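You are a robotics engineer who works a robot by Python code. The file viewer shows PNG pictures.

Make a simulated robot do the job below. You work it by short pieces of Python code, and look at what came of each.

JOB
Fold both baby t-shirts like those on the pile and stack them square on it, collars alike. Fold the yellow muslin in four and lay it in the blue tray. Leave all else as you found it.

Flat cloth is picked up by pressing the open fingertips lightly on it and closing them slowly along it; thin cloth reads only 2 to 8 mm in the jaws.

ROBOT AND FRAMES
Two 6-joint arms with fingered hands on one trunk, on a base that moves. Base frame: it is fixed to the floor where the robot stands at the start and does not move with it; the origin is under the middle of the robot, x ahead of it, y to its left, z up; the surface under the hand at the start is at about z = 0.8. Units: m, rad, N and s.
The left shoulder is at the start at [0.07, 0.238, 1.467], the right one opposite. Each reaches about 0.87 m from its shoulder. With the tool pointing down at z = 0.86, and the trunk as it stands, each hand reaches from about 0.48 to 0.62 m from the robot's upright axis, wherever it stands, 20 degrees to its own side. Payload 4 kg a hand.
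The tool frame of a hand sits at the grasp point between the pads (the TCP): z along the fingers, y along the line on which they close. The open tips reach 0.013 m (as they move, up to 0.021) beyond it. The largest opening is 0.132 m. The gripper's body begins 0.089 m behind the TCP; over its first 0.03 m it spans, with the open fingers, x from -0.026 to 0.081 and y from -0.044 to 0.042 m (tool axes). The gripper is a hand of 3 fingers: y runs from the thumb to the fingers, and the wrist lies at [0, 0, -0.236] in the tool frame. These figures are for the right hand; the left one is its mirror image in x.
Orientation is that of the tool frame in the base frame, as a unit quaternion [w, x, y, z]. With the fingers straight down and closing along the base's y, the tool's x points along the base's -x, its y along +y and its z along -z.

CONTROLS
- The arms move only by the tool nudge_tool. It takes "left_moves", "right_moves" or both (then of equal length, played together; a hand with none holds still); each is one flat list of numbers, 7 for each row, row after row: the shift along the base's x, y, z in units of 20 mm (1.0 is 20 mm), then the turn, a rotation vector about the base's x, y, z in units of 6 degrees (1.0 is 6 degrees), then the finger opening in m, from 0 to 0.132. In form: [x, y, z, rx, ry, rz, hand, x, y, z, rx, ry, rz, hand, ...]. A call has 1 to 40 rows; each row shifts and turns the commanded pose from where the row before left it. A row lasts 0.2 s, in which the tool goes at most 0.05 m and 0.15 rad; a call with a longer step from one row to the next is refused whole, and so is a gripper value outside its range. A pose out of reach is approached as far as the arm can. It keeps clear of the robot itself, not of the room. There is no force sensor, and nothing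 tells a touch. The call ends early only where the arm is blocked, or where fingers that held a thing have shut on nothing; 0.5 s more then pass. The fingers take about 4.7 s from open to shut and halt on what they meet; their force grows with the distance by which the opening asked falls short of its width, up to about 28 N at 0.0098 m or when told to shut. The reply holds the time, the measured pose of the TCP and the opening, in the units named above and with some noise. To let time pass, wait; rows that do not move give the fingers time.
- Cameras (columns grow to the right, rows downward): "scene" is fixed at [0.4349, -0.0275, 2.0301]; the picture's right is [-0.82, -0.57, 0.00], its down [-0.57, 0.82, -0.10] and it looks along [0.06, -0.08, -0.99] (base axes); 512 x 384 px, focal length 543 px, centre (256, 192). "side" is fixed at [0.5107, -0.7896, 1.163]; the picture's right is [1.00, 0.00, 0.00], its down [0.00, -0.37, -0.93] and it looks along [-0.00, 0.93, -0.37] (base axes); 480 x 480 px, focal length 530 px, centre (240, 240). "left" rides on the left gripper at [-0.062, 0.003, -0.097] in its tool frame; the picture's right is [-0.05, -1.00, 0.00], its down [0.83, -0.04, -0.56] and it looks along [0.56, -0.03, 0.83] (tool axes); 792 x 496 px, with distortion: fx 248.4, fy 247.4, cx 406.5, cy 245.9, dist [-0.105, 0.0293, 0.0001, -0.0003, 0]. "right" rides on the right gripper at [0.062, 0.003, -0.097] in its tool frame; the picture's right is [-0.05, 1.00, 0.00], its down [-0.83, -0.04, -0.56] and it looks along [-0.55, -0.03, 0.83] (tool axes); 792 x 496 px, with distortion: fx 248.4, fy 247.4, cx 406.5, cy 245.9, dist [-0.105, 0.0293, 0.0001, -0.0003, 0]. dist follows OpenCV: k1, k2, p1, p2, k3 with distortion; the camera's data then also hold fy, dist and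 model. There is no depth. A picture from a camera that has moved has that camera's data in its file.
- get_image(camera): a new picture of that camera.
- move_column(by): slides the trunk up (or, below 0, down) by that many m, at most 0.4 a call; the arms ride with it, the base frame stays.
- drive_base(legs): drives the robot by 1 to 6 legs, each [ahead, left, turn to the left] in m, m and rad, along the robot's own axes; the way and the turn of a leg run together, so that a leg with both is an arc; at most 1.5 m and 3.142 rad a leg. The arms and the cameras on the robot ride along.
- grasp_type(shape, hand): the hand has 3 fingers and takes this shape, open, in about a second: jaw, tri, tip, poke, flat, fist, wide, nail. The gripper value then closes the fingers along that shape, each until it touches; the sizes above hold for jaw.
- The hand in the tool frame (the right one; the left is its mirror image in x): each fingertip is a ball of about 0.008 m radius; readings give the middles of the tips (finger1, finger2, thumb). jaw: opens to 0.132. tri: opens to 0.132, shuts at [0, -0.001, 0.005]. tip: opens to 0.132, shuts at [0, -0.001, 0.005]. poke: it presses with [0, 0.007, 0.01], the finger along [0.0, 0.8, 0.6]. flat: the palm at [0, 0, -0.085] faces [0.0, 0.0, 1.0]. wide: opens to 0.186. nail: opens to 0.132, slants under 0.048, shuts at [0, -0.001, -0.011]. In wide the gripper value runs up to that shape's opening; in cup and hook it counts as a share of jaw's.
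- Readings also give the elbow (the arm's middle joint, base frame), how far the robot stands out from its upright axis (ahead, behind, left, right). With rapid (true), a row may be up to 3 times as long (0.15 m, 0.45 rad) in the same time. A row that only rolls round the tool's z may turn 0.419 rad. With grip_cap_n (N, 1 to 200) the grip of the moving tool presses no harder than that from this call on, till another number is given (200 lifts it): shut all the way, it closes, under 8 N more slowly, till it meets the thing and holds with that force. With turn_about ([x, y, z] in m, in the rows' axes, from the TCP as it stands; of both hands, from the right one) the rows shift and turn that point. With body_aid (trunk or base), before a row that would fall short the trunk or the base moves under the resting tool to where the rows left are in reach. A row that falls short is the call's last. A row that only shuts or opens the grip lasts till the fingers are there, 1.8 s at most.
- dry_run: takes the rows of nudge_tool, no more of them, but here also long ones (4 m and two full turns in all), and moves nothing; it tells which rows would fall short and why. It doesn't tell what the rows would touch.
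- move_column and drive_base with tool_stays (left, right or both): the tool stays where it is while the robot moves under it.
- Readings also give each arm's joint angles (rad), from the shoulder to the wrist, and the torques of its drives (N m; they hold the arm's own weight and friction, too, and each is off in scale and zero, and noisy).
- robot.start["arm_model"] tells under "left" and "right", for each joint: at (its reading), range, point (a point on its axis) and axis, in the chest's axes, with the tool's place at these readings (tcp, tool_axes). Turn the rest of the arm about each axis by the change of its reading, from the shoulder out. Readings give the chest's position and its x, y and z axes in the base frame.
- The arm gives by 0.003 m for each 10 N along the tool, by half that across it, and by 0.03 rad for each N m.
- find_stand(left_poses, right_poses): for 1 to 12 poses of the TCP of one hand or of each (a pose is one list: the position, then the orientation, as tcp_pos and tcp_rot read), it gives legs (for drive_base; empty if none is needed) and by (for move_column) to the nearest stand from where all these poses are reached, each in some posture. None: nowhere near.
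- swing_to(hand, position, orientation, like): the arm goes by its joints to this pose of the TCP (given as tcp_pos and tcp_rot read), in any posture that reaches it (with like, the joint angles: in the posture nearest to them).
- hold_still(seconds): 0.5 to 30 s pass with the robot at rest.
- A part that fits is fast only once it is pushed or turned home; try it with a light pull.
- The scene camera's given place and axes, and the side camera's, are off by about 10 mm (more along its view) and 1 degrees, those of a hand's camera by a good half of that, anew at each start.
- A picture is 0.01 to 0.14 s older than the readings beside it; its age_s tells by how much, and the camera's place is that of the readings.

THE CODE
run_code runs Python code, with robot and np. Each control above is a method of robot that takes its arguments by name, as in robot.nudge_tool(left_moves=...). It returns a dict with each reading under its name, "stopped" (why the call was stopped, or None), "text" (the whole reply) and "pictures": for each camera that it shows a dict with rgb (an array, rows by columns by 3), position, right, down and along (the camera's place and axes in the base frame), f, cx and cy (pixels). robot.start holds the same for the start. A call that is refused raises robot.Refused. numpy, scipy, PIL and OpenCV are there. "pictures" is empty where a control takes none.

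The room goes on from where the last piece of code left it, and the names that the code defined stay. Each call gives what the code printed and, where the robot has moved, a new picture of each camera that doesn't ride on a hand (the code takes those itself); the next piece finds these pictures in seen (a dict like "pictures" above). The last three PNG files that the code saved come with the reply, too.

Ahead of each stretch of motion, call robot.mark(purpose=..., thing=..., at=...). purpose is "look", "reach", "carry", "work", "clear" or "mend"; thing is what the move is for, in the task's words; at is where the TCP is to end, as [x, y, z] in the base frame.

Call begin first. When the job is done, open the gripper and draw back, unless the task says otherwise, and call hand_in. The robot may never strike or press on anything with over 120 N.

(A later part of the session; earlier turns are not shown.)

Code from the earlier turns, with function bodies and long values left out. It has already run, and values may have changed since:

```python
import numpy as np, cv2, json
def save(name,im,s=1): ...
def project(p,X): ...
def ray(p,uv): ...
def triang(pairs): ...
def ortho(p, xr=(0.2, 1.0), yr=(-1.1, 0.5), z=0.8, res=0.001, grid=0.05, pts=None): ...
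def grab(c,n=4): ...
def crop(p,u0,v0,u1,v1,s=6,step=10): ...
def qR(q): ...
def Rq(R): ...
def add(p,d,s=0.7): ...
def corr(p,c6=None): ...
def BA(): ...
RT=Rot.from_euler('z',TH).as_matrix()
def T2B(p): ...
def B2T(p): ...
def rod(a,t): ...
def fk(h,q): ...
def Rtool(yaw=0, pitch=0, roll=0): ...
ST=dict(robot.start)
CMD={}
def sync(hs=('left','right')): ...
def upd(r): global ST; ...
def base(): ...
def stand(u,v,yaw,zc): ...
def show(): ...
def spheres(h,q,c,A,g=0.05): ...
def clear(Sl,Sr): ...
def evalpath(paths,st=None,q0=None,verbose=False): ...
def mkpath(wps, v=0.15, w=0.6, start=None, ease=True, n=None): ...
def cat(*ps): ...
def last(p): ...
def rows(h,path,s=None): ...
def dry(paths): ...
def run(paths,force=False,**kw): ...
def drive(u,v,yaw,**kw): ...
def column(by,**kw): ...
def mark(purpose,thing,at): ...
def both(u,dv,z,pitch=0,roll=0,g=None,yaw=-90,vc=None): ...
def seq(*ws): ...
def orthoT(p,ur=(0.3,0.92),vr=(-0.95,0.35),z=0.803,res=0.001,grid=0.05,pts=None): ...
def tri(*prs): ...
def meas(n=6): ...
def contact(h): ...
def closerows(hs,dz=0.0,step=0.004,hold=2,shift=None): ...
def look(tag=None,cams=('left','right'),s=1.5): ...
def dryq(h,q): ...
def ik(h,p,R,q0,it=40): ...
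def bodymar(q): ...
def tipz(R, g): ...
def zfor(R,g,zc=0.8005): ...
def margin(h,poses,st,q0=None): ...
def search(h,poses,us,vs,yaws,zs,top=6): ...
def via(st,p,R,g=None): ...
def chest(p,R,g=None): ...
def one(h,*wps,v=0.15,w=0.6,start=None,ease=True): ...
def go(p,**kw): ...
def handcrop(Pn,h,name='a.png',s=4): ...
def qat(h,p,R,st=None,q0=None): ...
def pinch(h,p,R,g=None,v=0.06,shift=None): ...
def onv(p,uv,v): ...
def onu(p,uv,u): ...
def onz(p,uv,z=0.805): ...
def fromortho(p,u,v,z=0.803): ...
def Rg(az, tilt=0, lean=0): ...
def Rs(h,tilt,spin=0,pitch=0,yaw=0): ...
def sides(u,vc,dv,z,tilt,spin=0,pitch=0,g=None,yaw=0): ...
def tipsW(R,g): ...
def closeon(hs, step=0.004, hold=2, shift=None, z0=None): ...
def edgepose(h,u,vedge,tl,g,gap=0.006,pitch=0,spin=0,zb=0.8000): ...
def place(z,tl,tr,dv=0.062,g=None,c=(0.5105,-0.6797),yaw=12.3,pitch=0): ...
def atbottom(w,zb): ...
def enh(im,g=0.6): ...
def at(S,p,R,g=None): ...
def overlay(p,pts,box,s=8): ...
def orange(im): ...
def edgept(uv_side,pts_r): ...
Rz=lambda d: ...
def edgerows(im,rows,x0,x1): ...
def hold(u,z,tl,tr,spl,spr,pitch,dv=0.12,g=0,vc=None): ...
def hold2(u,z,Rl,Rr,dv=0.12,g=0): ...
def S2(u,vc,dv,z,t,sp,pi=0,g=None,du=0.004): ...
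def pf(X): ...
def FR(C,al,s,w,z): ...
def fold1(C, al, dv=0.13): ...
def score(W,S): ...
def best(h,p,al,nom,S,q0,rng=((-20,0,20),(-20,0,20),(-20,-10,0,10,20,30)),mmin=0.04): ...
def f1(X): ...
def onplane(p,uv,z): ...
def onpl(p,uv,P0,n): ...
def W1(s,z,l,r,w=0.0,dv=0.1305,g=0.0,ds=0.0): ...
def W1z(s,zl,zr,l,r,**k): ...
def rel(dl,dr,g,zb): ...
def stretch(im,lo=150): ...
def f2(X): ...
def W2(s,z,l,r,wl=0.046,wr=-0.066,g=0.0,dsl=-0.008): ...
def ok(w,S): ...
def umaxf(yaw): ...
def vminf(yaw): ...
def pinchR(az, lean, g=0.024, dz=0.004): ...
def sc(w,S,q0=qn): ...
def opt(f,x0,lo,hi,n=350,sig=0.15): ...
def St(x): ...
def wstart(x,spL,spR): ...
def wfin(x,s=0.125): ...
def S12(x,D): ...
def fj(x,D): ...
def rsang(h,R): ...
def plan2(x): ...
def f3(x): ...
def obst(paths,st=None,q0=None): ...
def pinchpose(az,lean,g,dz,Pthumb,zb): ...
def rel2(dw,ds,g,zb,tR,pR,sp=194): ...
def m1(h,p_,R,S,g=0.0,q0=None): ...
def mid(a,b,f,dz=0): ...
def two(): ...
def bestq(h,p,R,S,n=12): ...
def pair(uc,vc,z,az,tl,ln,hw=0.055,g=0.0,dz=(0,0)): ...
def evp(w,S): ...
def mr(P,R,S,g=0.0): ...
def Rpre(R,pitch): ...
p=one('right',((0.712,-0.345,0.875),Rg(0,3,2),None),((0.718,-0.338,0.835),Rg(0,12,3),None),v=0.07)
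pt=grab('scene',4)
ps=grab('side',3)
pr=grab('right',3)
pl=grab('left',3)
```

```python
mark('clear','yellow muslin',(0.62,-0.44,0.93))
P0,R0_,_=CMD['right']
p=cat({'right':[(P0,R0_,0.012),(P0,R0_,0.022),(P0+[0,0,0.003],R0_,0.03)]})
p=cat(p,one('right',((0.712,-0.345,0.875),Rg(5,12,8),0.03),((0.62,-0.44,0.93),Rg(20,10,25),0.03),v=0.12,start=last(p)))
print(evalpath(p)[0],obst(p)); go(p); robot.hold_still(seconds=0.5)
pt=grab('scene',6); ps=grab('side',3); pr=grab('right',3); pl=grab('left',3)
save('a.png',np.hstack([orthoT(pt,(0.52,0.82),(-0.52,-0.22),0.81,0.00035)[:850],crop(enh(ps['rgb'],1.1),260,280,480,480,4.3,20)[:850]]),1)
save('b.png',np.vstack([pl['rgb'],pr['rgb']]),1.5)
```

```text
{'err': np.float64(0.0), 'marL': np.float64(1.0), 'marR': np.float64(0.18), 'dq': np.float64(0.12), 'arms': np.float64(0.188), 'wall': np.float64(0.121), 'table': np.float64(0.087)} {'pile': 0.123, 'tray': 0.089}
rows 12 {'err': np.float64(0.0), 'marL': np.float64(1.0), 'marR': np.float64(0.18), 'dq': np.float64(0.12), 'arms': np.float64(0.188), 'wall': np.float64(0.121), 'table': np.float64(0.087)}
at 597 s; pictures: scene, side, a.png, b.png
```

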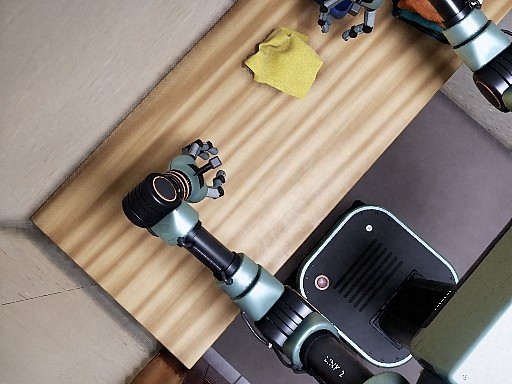

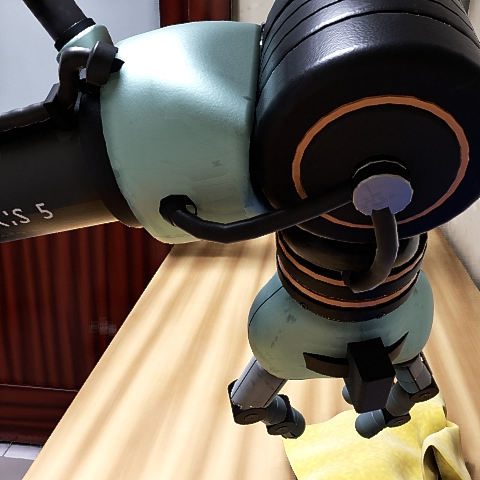

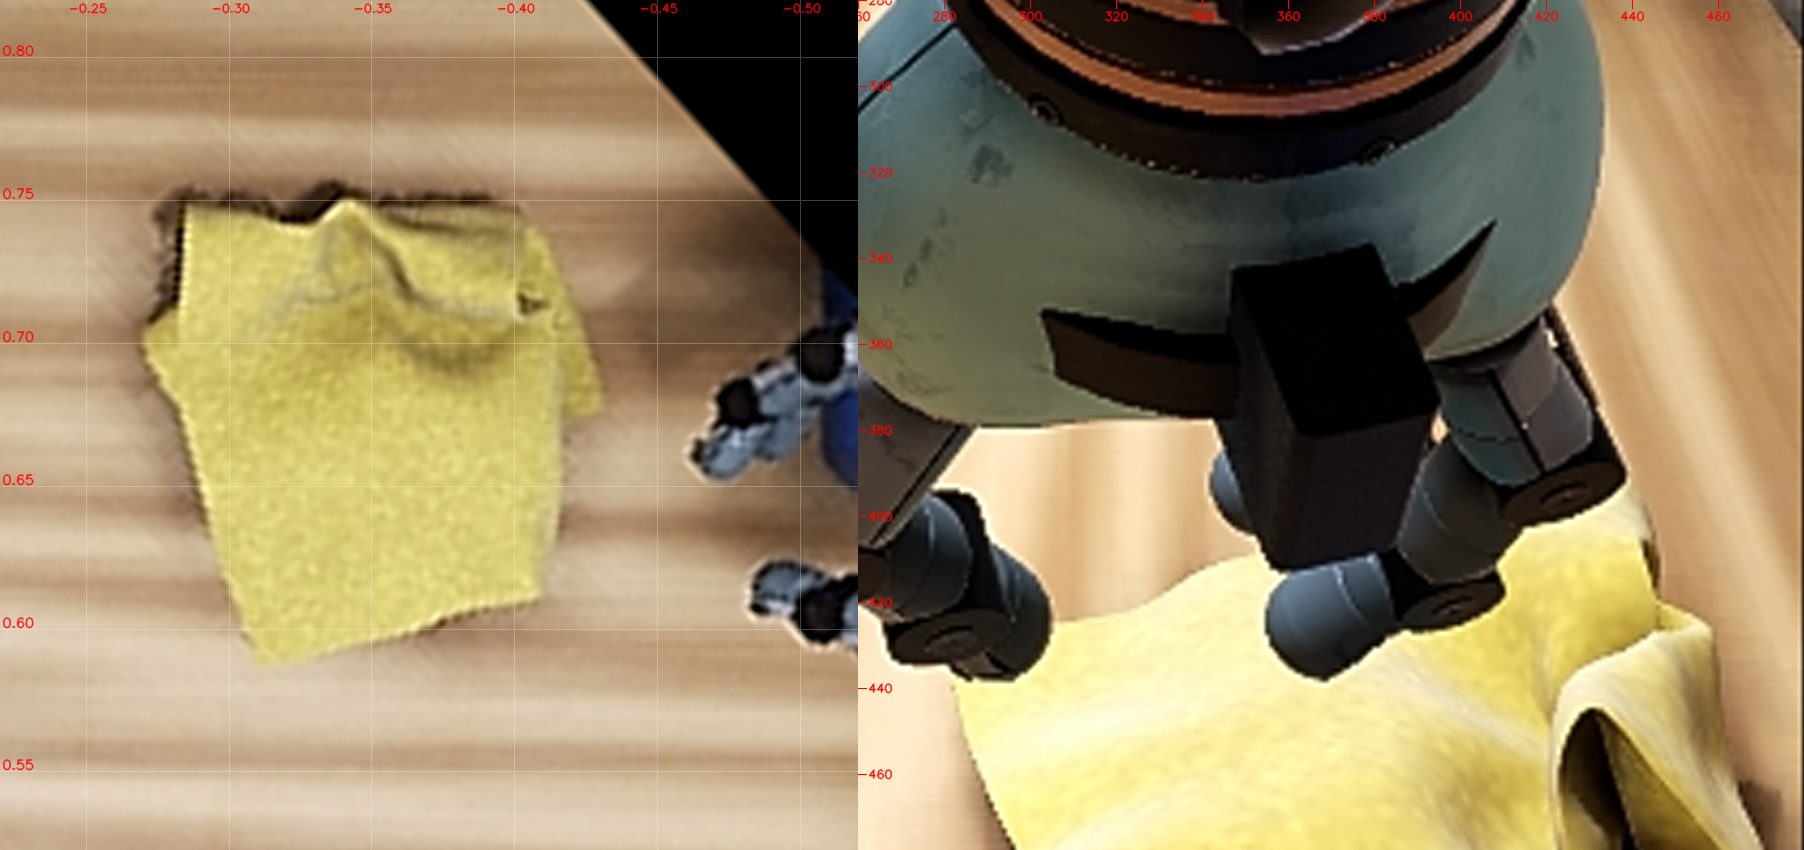

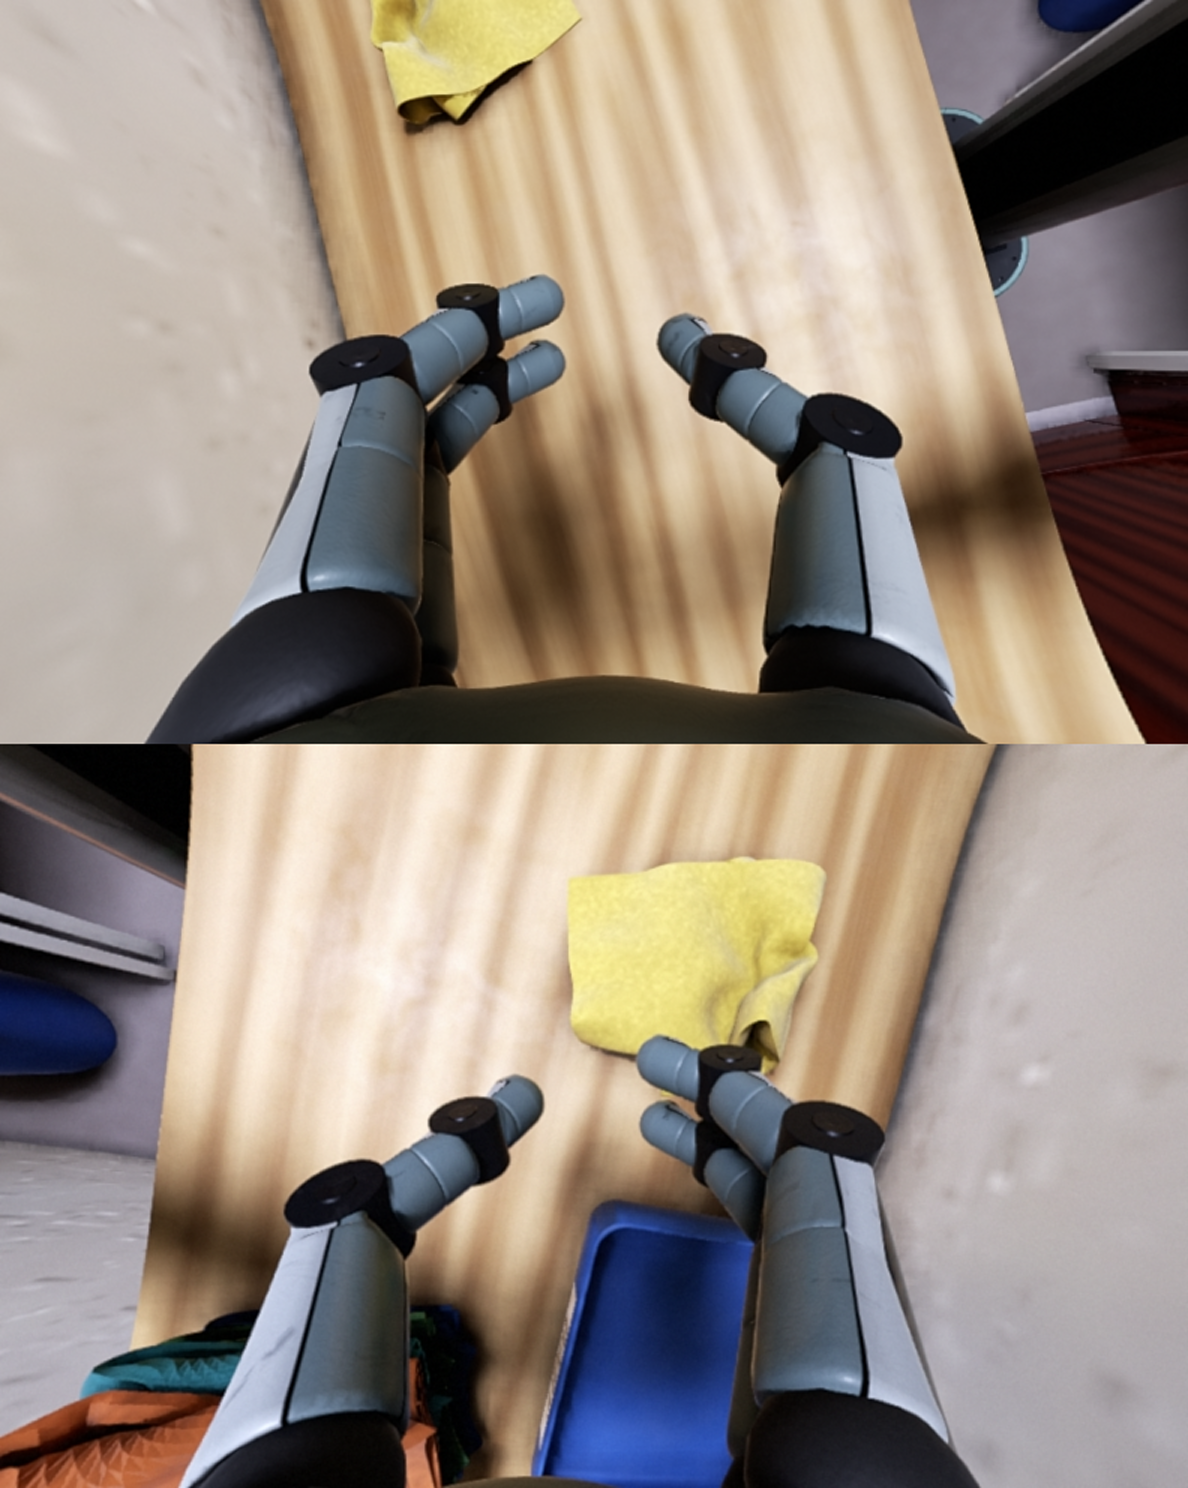

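```python
pl=grab('left',10); pr=grab('right',10)
save('a.png',crop(enh(pl['rgb'],1.0),235,0,405,95,10,10),1)
save('b.png',crop(enh(pr['rgb'],1.6),365,65,565,245,6,20),1)
```

```text
at 597 s; pictures: a.png, b.png
```

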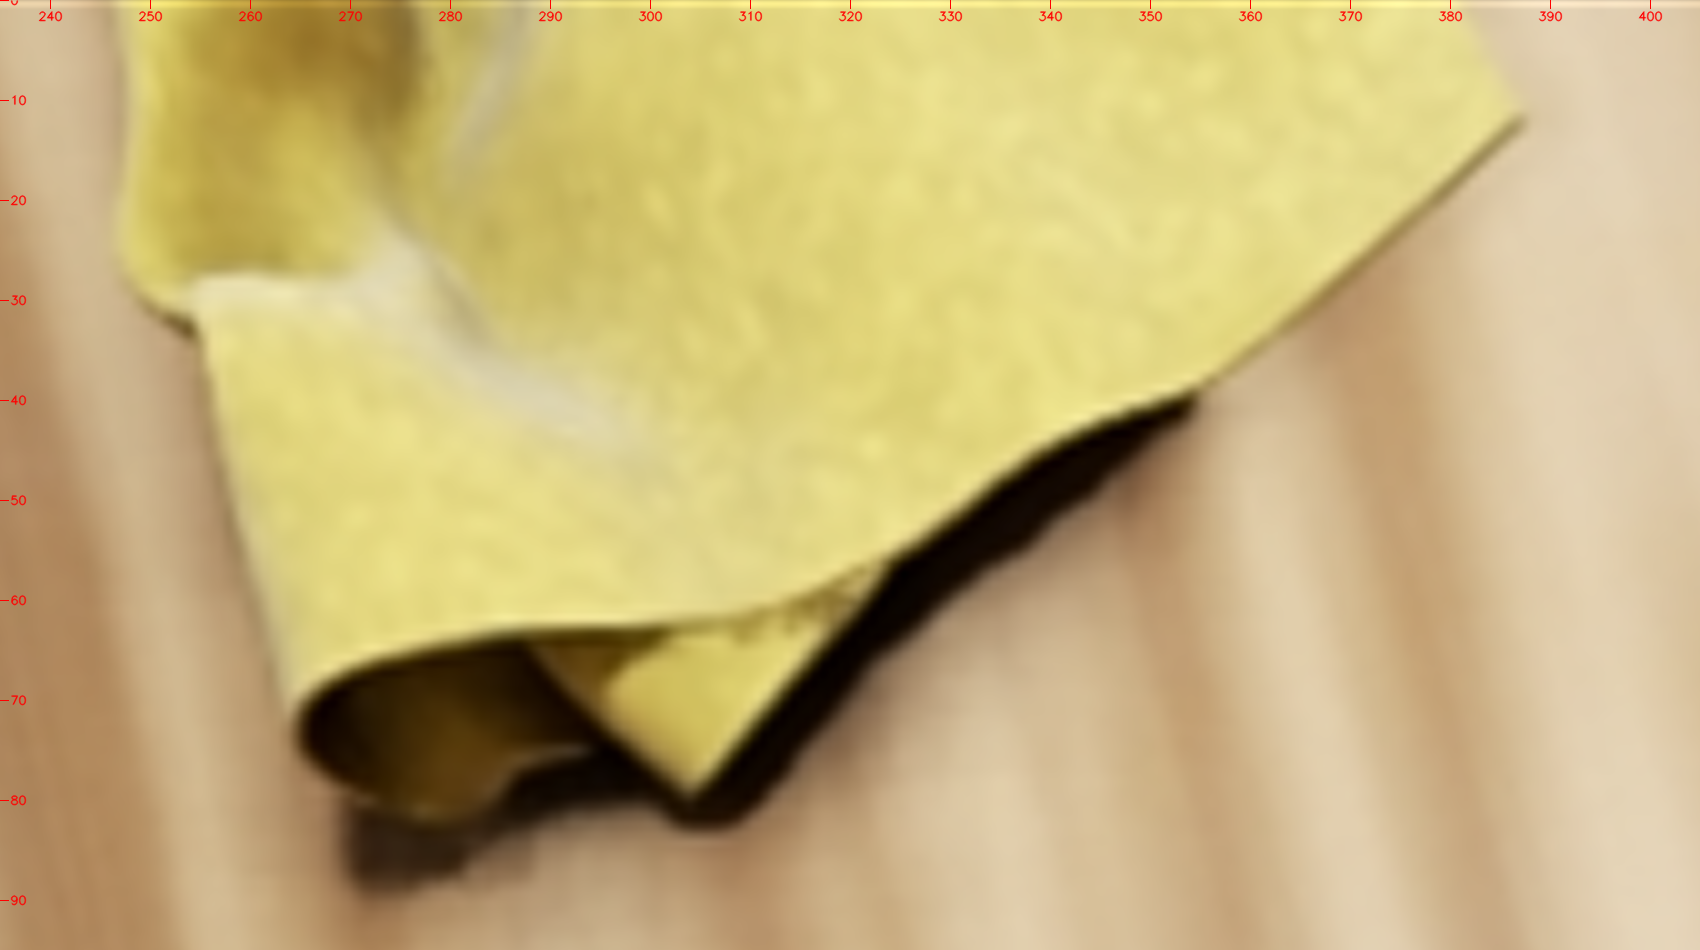

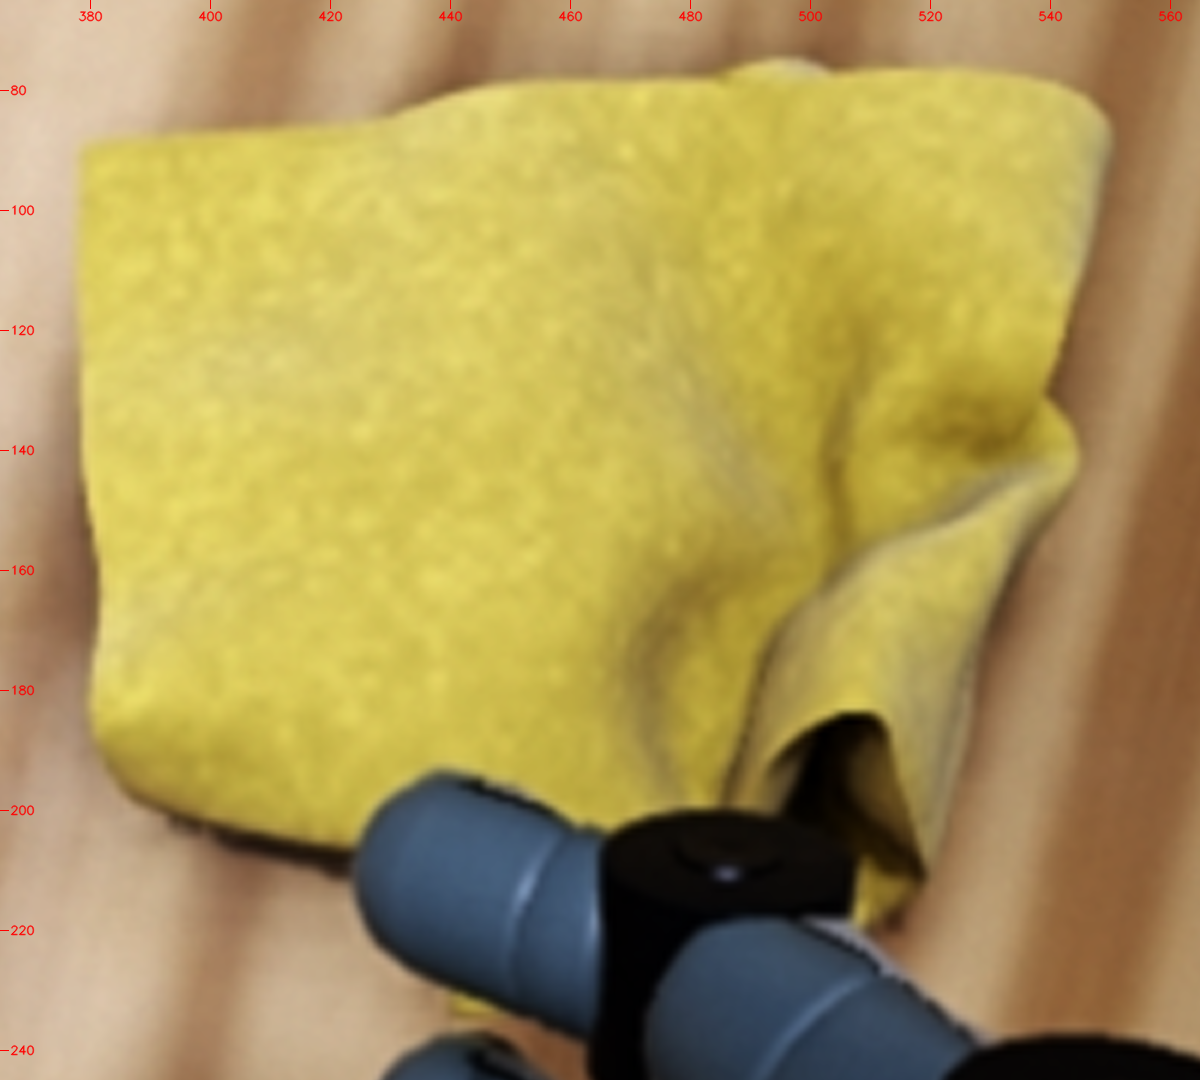

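```python
print(onz(pl,(387.5,11.5),0.803),onz(pr,(378.5,88.5),0.803),tri((pl,(387.5,11.5)),(pr,(378.5,88.5))))
print(onz(pr,(378.5,140),0.804),onz(pr,(430,85),0.804),onz(pl,(355,39),0.804))
for az,ln in ((0,10),(0,18),(10,15),(-10,18)):
    w,t=pinchpose(az,ln,0.024,0.0015,(0.594,-0.321,0),0.8003)
    print(az,ln,t,np.round(w[0],4),mr(w[0],w[1],base()),np.round(w[0]+tipsW(w[1],w[2]),4).tolist())
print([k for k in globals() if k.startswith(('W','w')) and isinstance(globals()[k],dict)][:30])
```

```text
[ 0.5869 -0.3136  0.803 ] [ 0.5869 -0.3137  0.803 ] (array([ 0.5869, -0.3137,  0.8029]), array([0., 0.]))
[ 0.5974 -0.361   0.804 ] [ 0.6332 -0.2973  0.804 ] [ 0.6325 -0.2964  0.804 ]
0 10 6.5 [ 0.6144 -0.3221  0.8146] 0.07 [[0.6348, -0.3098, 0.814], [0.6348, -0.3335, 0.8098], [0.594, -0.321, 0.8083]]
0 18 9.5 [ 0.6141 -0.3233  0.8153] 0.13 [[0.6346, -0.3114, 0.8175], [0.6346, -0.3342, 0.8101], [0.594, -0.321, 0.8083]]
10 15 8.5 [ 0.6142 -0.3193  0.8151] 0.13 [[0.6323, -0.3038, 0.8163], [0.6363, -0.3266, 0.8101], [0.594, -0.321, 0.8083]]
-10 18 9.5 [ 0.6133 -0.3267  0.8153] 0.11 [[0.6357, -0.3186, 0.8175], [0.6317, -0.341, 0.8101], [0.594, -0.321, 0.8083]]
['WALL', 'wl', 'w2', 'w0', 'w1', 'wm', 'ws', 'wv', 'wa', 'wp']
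at 597 s; pictures: none, as the robot has not moved
```

```python
w,t=pinchpose(0,15,0.021,0.002,(0.591,-0.323,0),0.8003)
mark('mend','yellow muslin',w[0])
p=one('right',(w[0]+[-0.003,-0.015,0.05],w[1],0.021),(w[0]+[0,0,0.012],w[1],0.021),v=0.12)
p=cat(p,one('right',w,v=0.03,start=last(p)))
print(obst(p)); go(p); pr0=grab('right',2)
go(closeon(['right'],step=0.004)); show(); pr=grab('right',2)
save('a.png',np.hstack([crop(pr0,280,100,540,340,3.5,40),crop(pr,280,100,540,340,3.5,40)]),1)
```

```text
{'pile': 0.129, 'tray': 0.096}
rows 12 {'err': np.float64(0.0), 'marL': np.float64(1.0), 'marR': np.float64(0.1), 'dq': np.float64(0.11), 'arms': np.float64(0.19), 'wall': np.float64(0.182), 'table': np.float64(0.065)}
rows 8 {'err': np.float64(0.0001), 'marL': np.float64(1.0), 'marR': np.float64(0.11), 'dq': np.float64(0.0), 'arms': np.float64(0.192), 'wall': np.float64(0.181), 'table': np.float64(0.064)}
t 603.3 chest [ 0.061 -0.167  1.34 ] yaw 0.1 travel [-0.786, 0.154] out [0.62, 0.26, 0.3, 0.3]
left [ 0.6131 -0.0495  0.9608] err [-1.  -0.   0.2] rot err 0.002 w 0.0279 tips [[-0.0122, 0.0228, 0.0045], [0.0121, 0.0227, 0.0062], [0.0002, -0.0238, 0.0042]] 
   q [0.508, 0.014, 0.0, 1.436, 0.611, -1.902, -0.173] tau [13.46, -0.11, 0.01, 4.4, 0.58, -0.04, 0.03]
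right [ 0.6092 -0.3248  0.8176] err [-0.3  0.1  2.8] rot err 0.002 w 0.0 tips [[0.0119, 0.0031, 0.0056], [-0.0121, 0.0019, 0.0048], [-0.0001, -0.0027, 0.0044]] 
   q [0.29, -0.049, 0.0, 1.381, 0.209, -1.487, 0.035] tau [9.16, -1.57, -0.23, 5.4, 0.23, -0.12, 0.07]
at 604 s; pictures: scene, side, a.png
```

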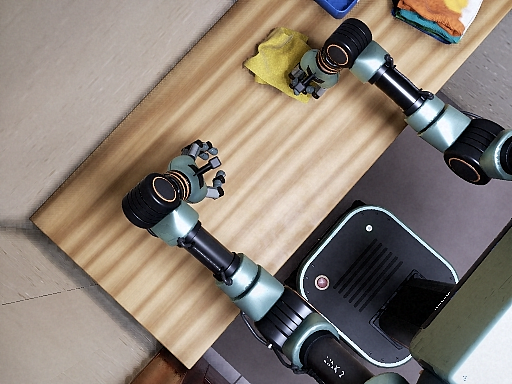

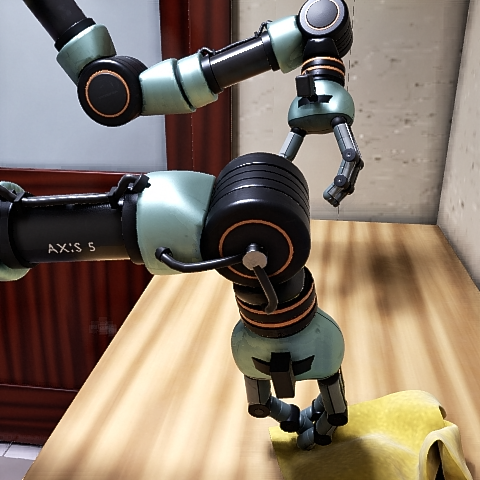

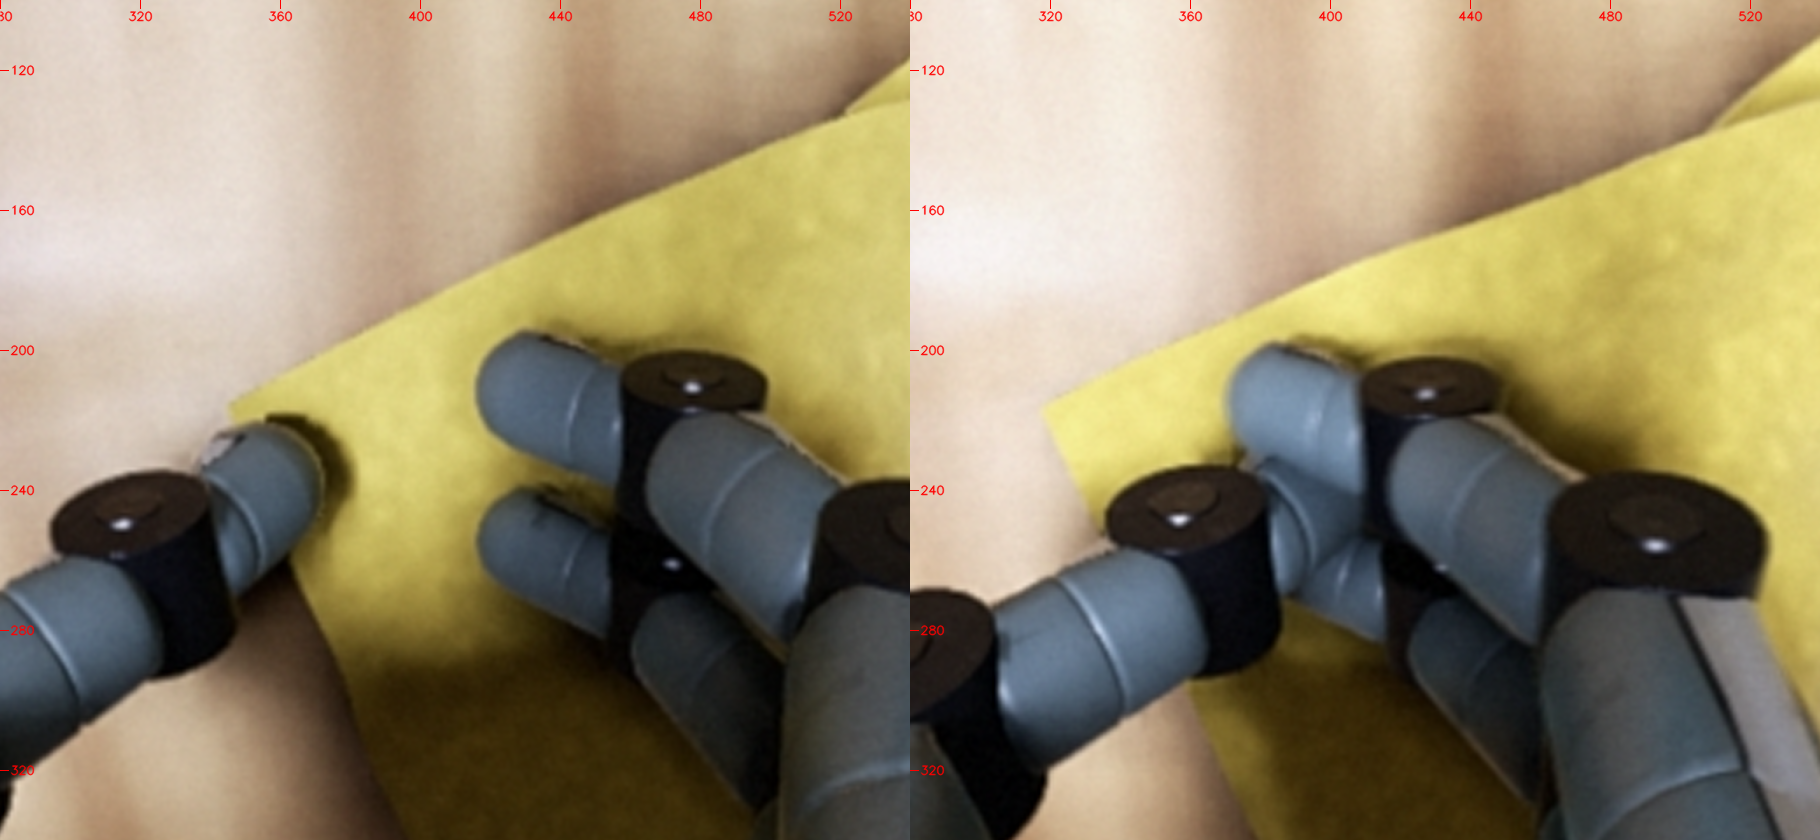

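```python
P0,R0_,_=CMD['right']
go({'right':[(P0+[0,0,0.008],R0_,0.0),(P0+[-0.004,0,0.016],R0_,0.006),(P0+[-0.008,0,0.02],R0_,0.013),(P0+[-0.01,0,0.02],R0_,0.019)]}); robot.hold_still(seconds=0.5)
pl=grab('left',6); pr=grab('right',6); ps=grab('side',4)
save('a.png',np.hstack([crop(enh(pr['rgb'],1.3),280,100,540,340,3.5,20),crop(enh(ps['rgb'],1.2),250,380,370,480,8.4,20)]),1)
save('b.png',crop(enh(pl['rgb'],1.0),255,0,425,95,8,10),1)
```

```text
rows 4 {'err': np.float64(0.0001), 'marL': np.float64(1.0), 'marR': np.float64(0.09), 'dq': np.float64(0.04), 'arms': np.float64(0.191), 'wall': np.float64(0.181), 'table': np.float64(0.072)}
at 609 s; pictures: scene, side, a.png, b.png
```

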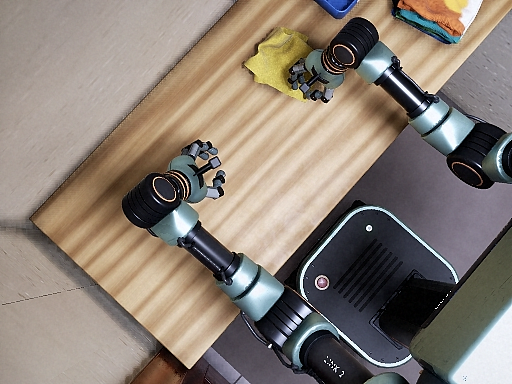

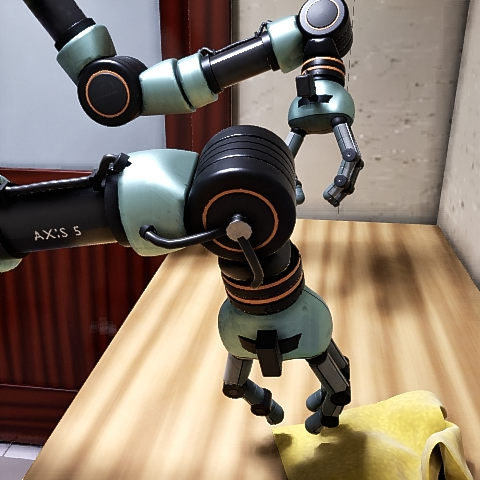

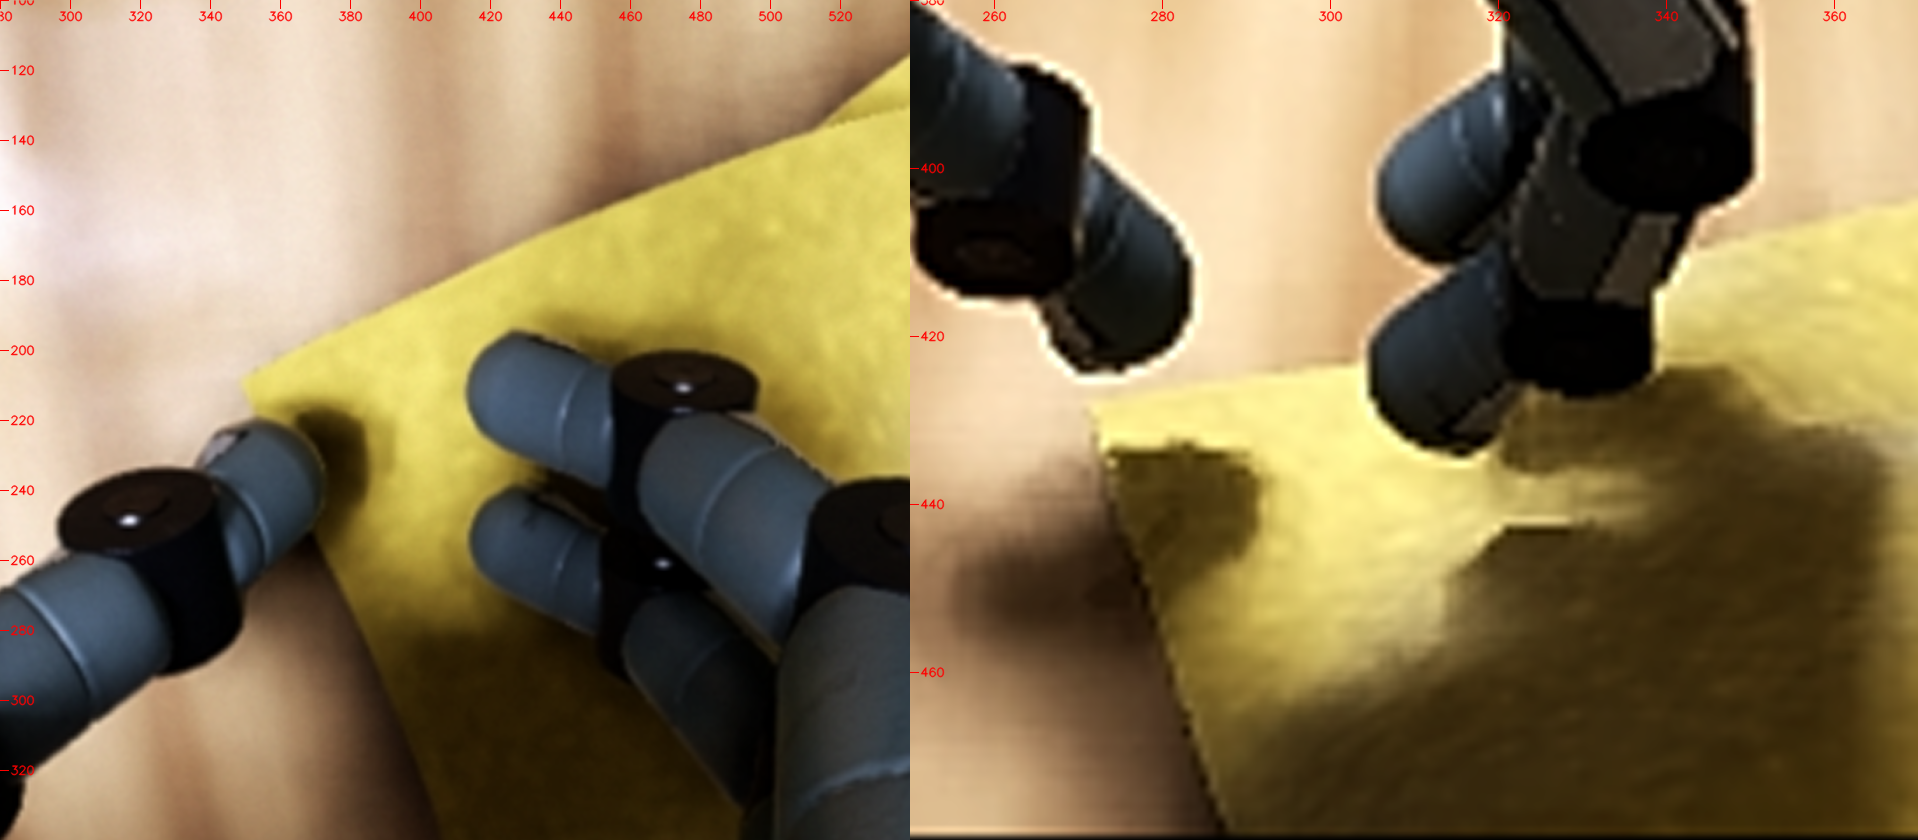

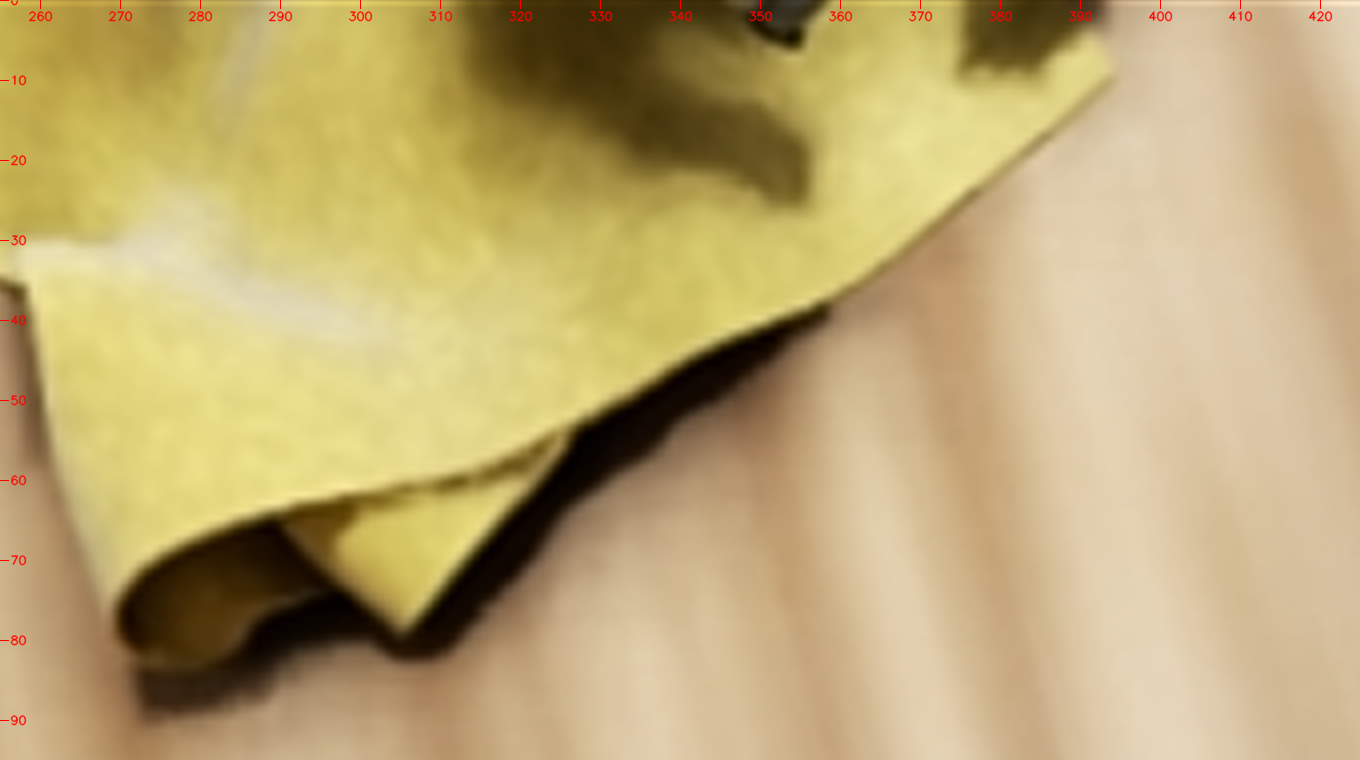

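```python
print(tri((pl,(394,9)),(pr,(349,208))),onz(pr,(405,340),0.803),onz(pl,(358,37.5),0.803))
def isw(x): 
    return isinstance(x,(tuple,list)) and len(x)==3 and isinstance(x[1],np.ndarray) and getattr(x[1],'shape',0)==(3,3) and isinstance(x[2],float)
for k,v_ in list(globals().items()):
    L=[]
    if isw(v_): L=[('',v_)]
    elif isinstance(v_,dict): L=[(h,x) for h,x in v_.items() if isw(x)]
    for h,x in L:
        if x[0] is not None and x[0][2]<0.83: 
            T=x[0]+tipsW(x[1],x[2]); print(k,h,np.round(x[0],3),'g',round(x[2],3),'bottoms',np.round(T[:,2]-0.008,4))
```

```text
(array([ 0.5791, -0.311 ,  0.805 ]), array([0.0002, 0.0002])) [ 0.6005 -0.4066  0.803 ] [ 0.629  -0.2972  0.803 ]
w  [ 0.61  -0.325  0.815] g 0.021 bottoms [0.8088 0.8026 0.8003]
w0 left [ 0.439 -0.386  0.817] g 0.026 bottoms [0.8031 0.8147 0.801 ]
w0 right [ 0.532 -0.444  0.817] g 0.021 bottoms [0.8065 0.8103 0.8003]
w1 left [ 0.45  -0.391  0.817] g 0.0 bottoms [0.8004 0.8131 0.8039]
w1 right [ 0.524 -0.441  0.818] g 0.0 bottoms [0.8035 0.811  0.8033]
w_  [ 0.744 -0.56   0.826] g 0.02 bottoms [0.8061 0.8061 0.8221]
eL  [ 0.612 -0.194  0.826] g 0.042 bottoms [0.8003 0.8003 0.8289]
eR  [ 0.62  -0.325  0.826] g 0.042 bottoms [0.8003 0.8003 0.8289]
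gR  [ 0.532 -0.444  0.817] g 0.021 bottoms [0.8065 0.8103 0.8003]
G1  [0.697 0.13  0.82 ] g 0.026 bottoms [0.8169 0.8015 0.8083]
gL  [ 0.439 -0.386  0.817] g 0.026 bottoms [0.8031 0.8147 0.801 ]
gP  [ 0.535 -0.303  0.817] g 0.036 bottoms [0.8096 0.8083 0.8003]
at 609 s; pictures: none, as the robot has not moved
```

```python
w,t=pinchpose(15,12,0.018,0.0028,(0.579,-0.3195,0),0.7998)
print(t,np.round(w[0]+tipsW(w[1],w[2])-[0,0,0.008],4))
p=one('right',(w[0]+[0,0,0.010],w[1],0.018),v=0.08,w=0.5)
p=cat(p,one('right',w,v=0.03,start=last(p)))
go(p); show(); pr0=grab('right',2)
save('a.png',crop(pr0,280,100,540,340,3.5,40),1)
```

```text
11.0 [[ 0.6096 -0.3004  0.8079]
 [ 0.6157 -0.323   0.8029]
 [ 0.579  -0.3195  0.7998]]
rows 7 {'err': np.float64(0.0001), 'marL': np.float64(1.0), 'marR': np.float64(0.07), 'dq': np.float64(0.09), 'arms': np.float64(0.19), 'wall': np.float64(0.181), 'table': np.float64(0.065)}
t 610.4 chest [ 0.061 -0.167  1.34 ] yaw 0.1 travel [-0.786, 0.154] out [0.62, 0.26, 0.3, 0.3]
left [ 0.6126 -0.0493  0.961 ] err [-1.4  0.1  0.4] rot err 0.002 w 0.0279 tips [[-0.0122, 0.0228, 0.0045], [0.0121, 0.0227, 0.0062], [0.0002, -0.0238, 0.0042]] 
   q [0.508, 0.014, 0.0, 1.436, 0.611, -1.902, -0.173] tau [13.27, 0.1, -0.19, 4.18, 0.51, 0.13, 0.01]
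right [ 0.5947 -0.3158  0.8189] err [-1.   0.8  3.9] rot err 0.006 w 0.0181 tips [[0.0117, 0.0169, 0.0054], [-0.012, 0.0175, 0.0047], [-0.0006, -0.0178, 0.004]] 
   q [0.276, -0.073, 0.0, 1.405, 0.178, -1.541, -0.213] tau [9.46, -0.68, -0.23, 4.86, -0.26, 0.41, 0.03]
at 610 s; pictures: scene, side, a.png
```

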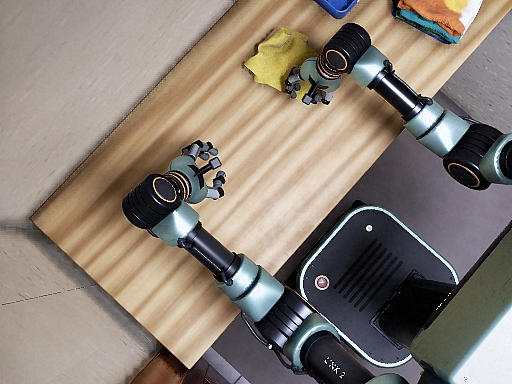

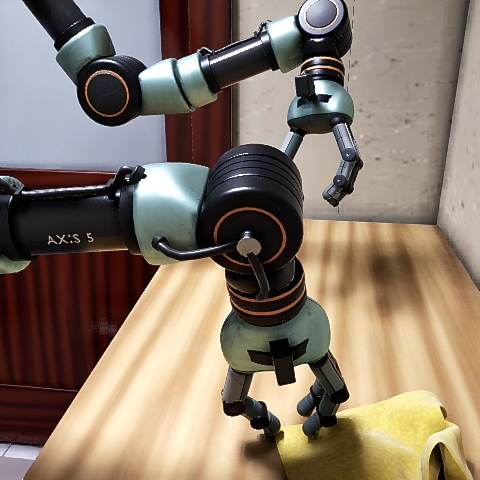

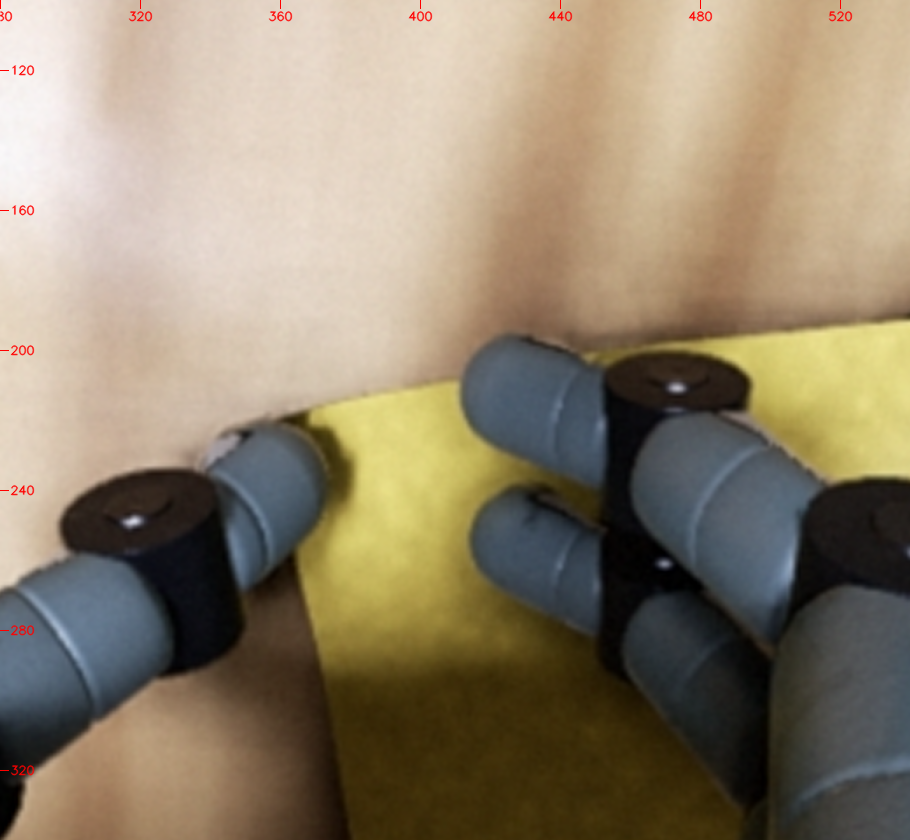

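```python
ps=grab('side',8); pr=grab('right',8)
save('a.png',np.hstack([crop(enh(ps['rgb'],0.8),255,400,335,460,13,10),crop(enh(pr['rgb'],0.7),330,190,470,320,6,20)]),1)
R=RT.T@qR(ST['right_tcp_rot']); P=B2T(ST['right_tcp_pos']); print(np.round(P+np.array(ST['right_fingertips'])@R.T-[0,0,0.008],4))
```

```text
[[ 0.6088 -0.2999  0.8113]
 [ 0.6151 -0.3223  0.8071]
 [ 0.5783 -0.3191  0.8036]]
at 610 s; pictures: a.png
```

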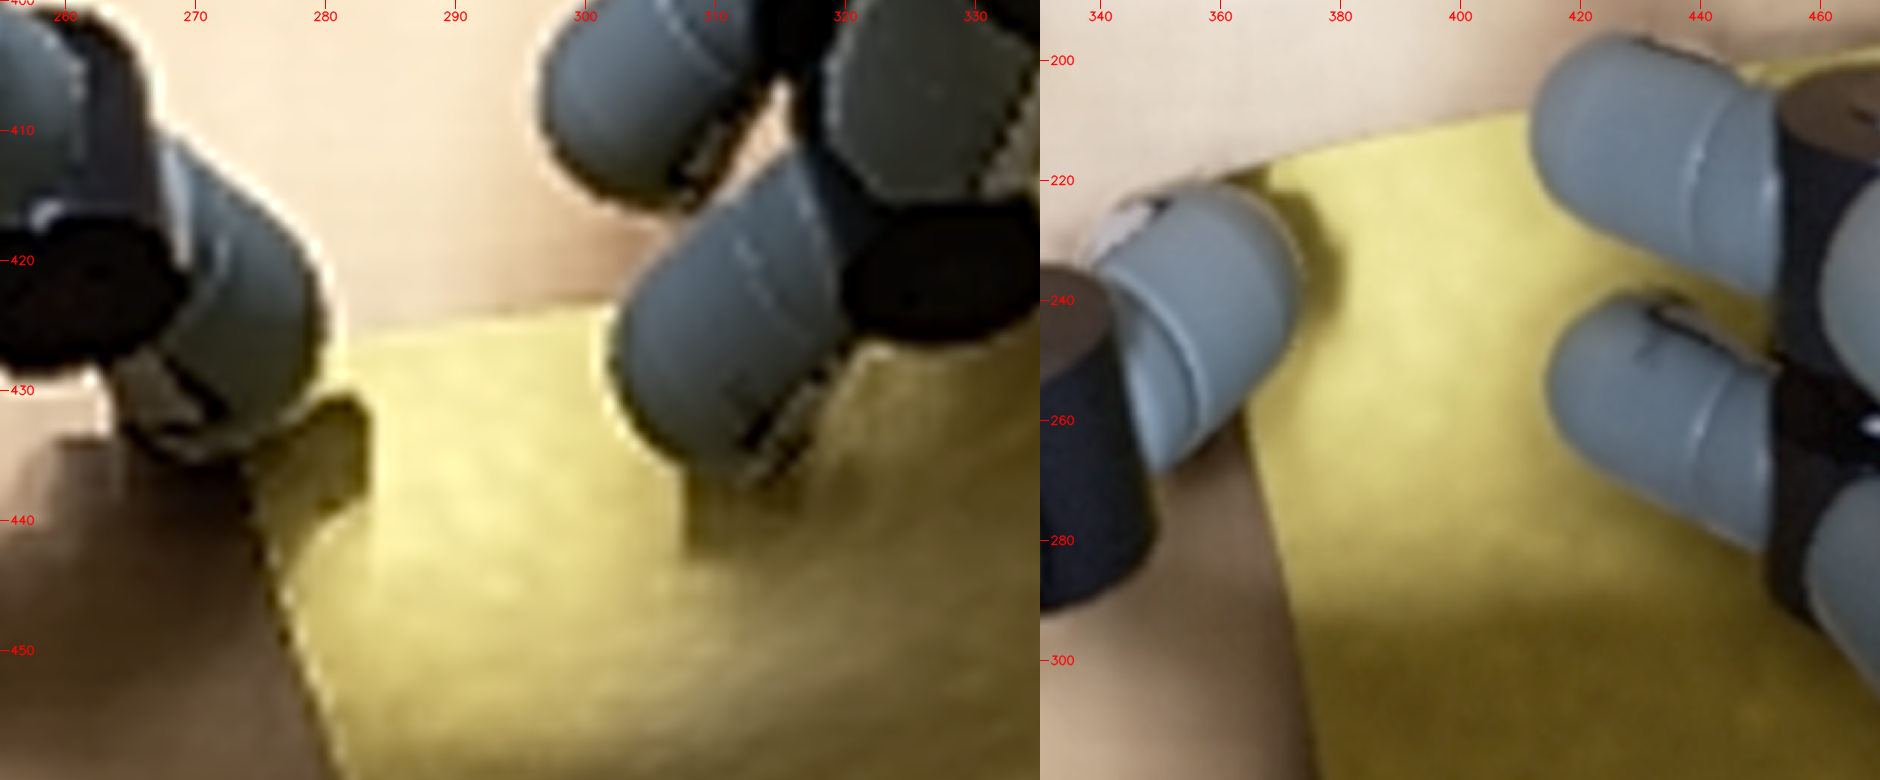

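```python
d=np.array([-0.0068,-0.0015,0])
go({'right':[(w[0]+[0,0,0.008],w[1],0.018),(w[0]+d+[0,0,0.008],w[1],0.018),(w[0]+d+[0,0,0.003],w[1],0.018),(w[0]+d,w[1],0.018),(w[0]+d,w[1],0.018)]})
def bottoms(h):
    R=RT.T@qR(ST[h+'_tcp_rot']); P=B2T(ST[h+'_tcp_pos']); return np.round(P+np.array(ST[h+'_fingertips'])@R.T-[0,0,0.008],4)
print(bottoms('right')); show()
ps=grab('side',4); pr=grab('right',4)
save('a.png',np.hstack([crop(enh(ps['rgb'],0.8),250,400,330,460,13,10),crop(enh(pr['rgb'],0.7),330,190,470,320,6,20)]),1)
```

```text
rows 5 {'err': np.float64(0.0001), 'marL': np.float64(1.0), 'marR': np.float64(0.07), 'dq': np.float64(0.03), 'arms': np.float64(0.19), 'wall': np.float64(0.181), 'table': np.float64(0.065)}
[[ 0.6016 -0.3016  0.8111]
 [ 0.608  -0.3241  0.807 ]
 [ 0.5712 -0.3209  0.8034]]
t 611.6 chest [ 0.061 -0.167  1.34 ] yaw 0.1 travel [-0.786, 0.154] out [0.62, 0.26, 0.3, 0.3]
left [ 0.6127 -0.0493  0.9611] err [-1.3  0.1  0.5] rot err 0.002 w 0.0279 tips [[-0.0122, 0.0228, 0.0045], [0.0121, 0.0227, 0.0062], [0.0002, -0.0238, 0.0042]] 
   q [0.508, 0.014, 0.0, 1.436, 0.611, -1.902, -0.173] tau [13.56, 0.24, -0.05, 4.05, 0.54, 0.04, -0.01]
right [ 0.5876 -0.3176  0.8187] err [-1.3  0.5  3.7] rot err 0.006 w 0.0181 tips [[0.0117, 0.0169, 0.0054], [-0.012, 0.0175, 0.0047], [-0.0006, -0.0178, 0.004]] 
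   q [0.251, -0.072, 0.0, 1.438, 0.18, -1.55, -0.213] tau [9.96, -0.17, -0.22, 4.59, -0.16, 0.43, 0.05]
at 612 s; pictures: scene, side, a.png
```

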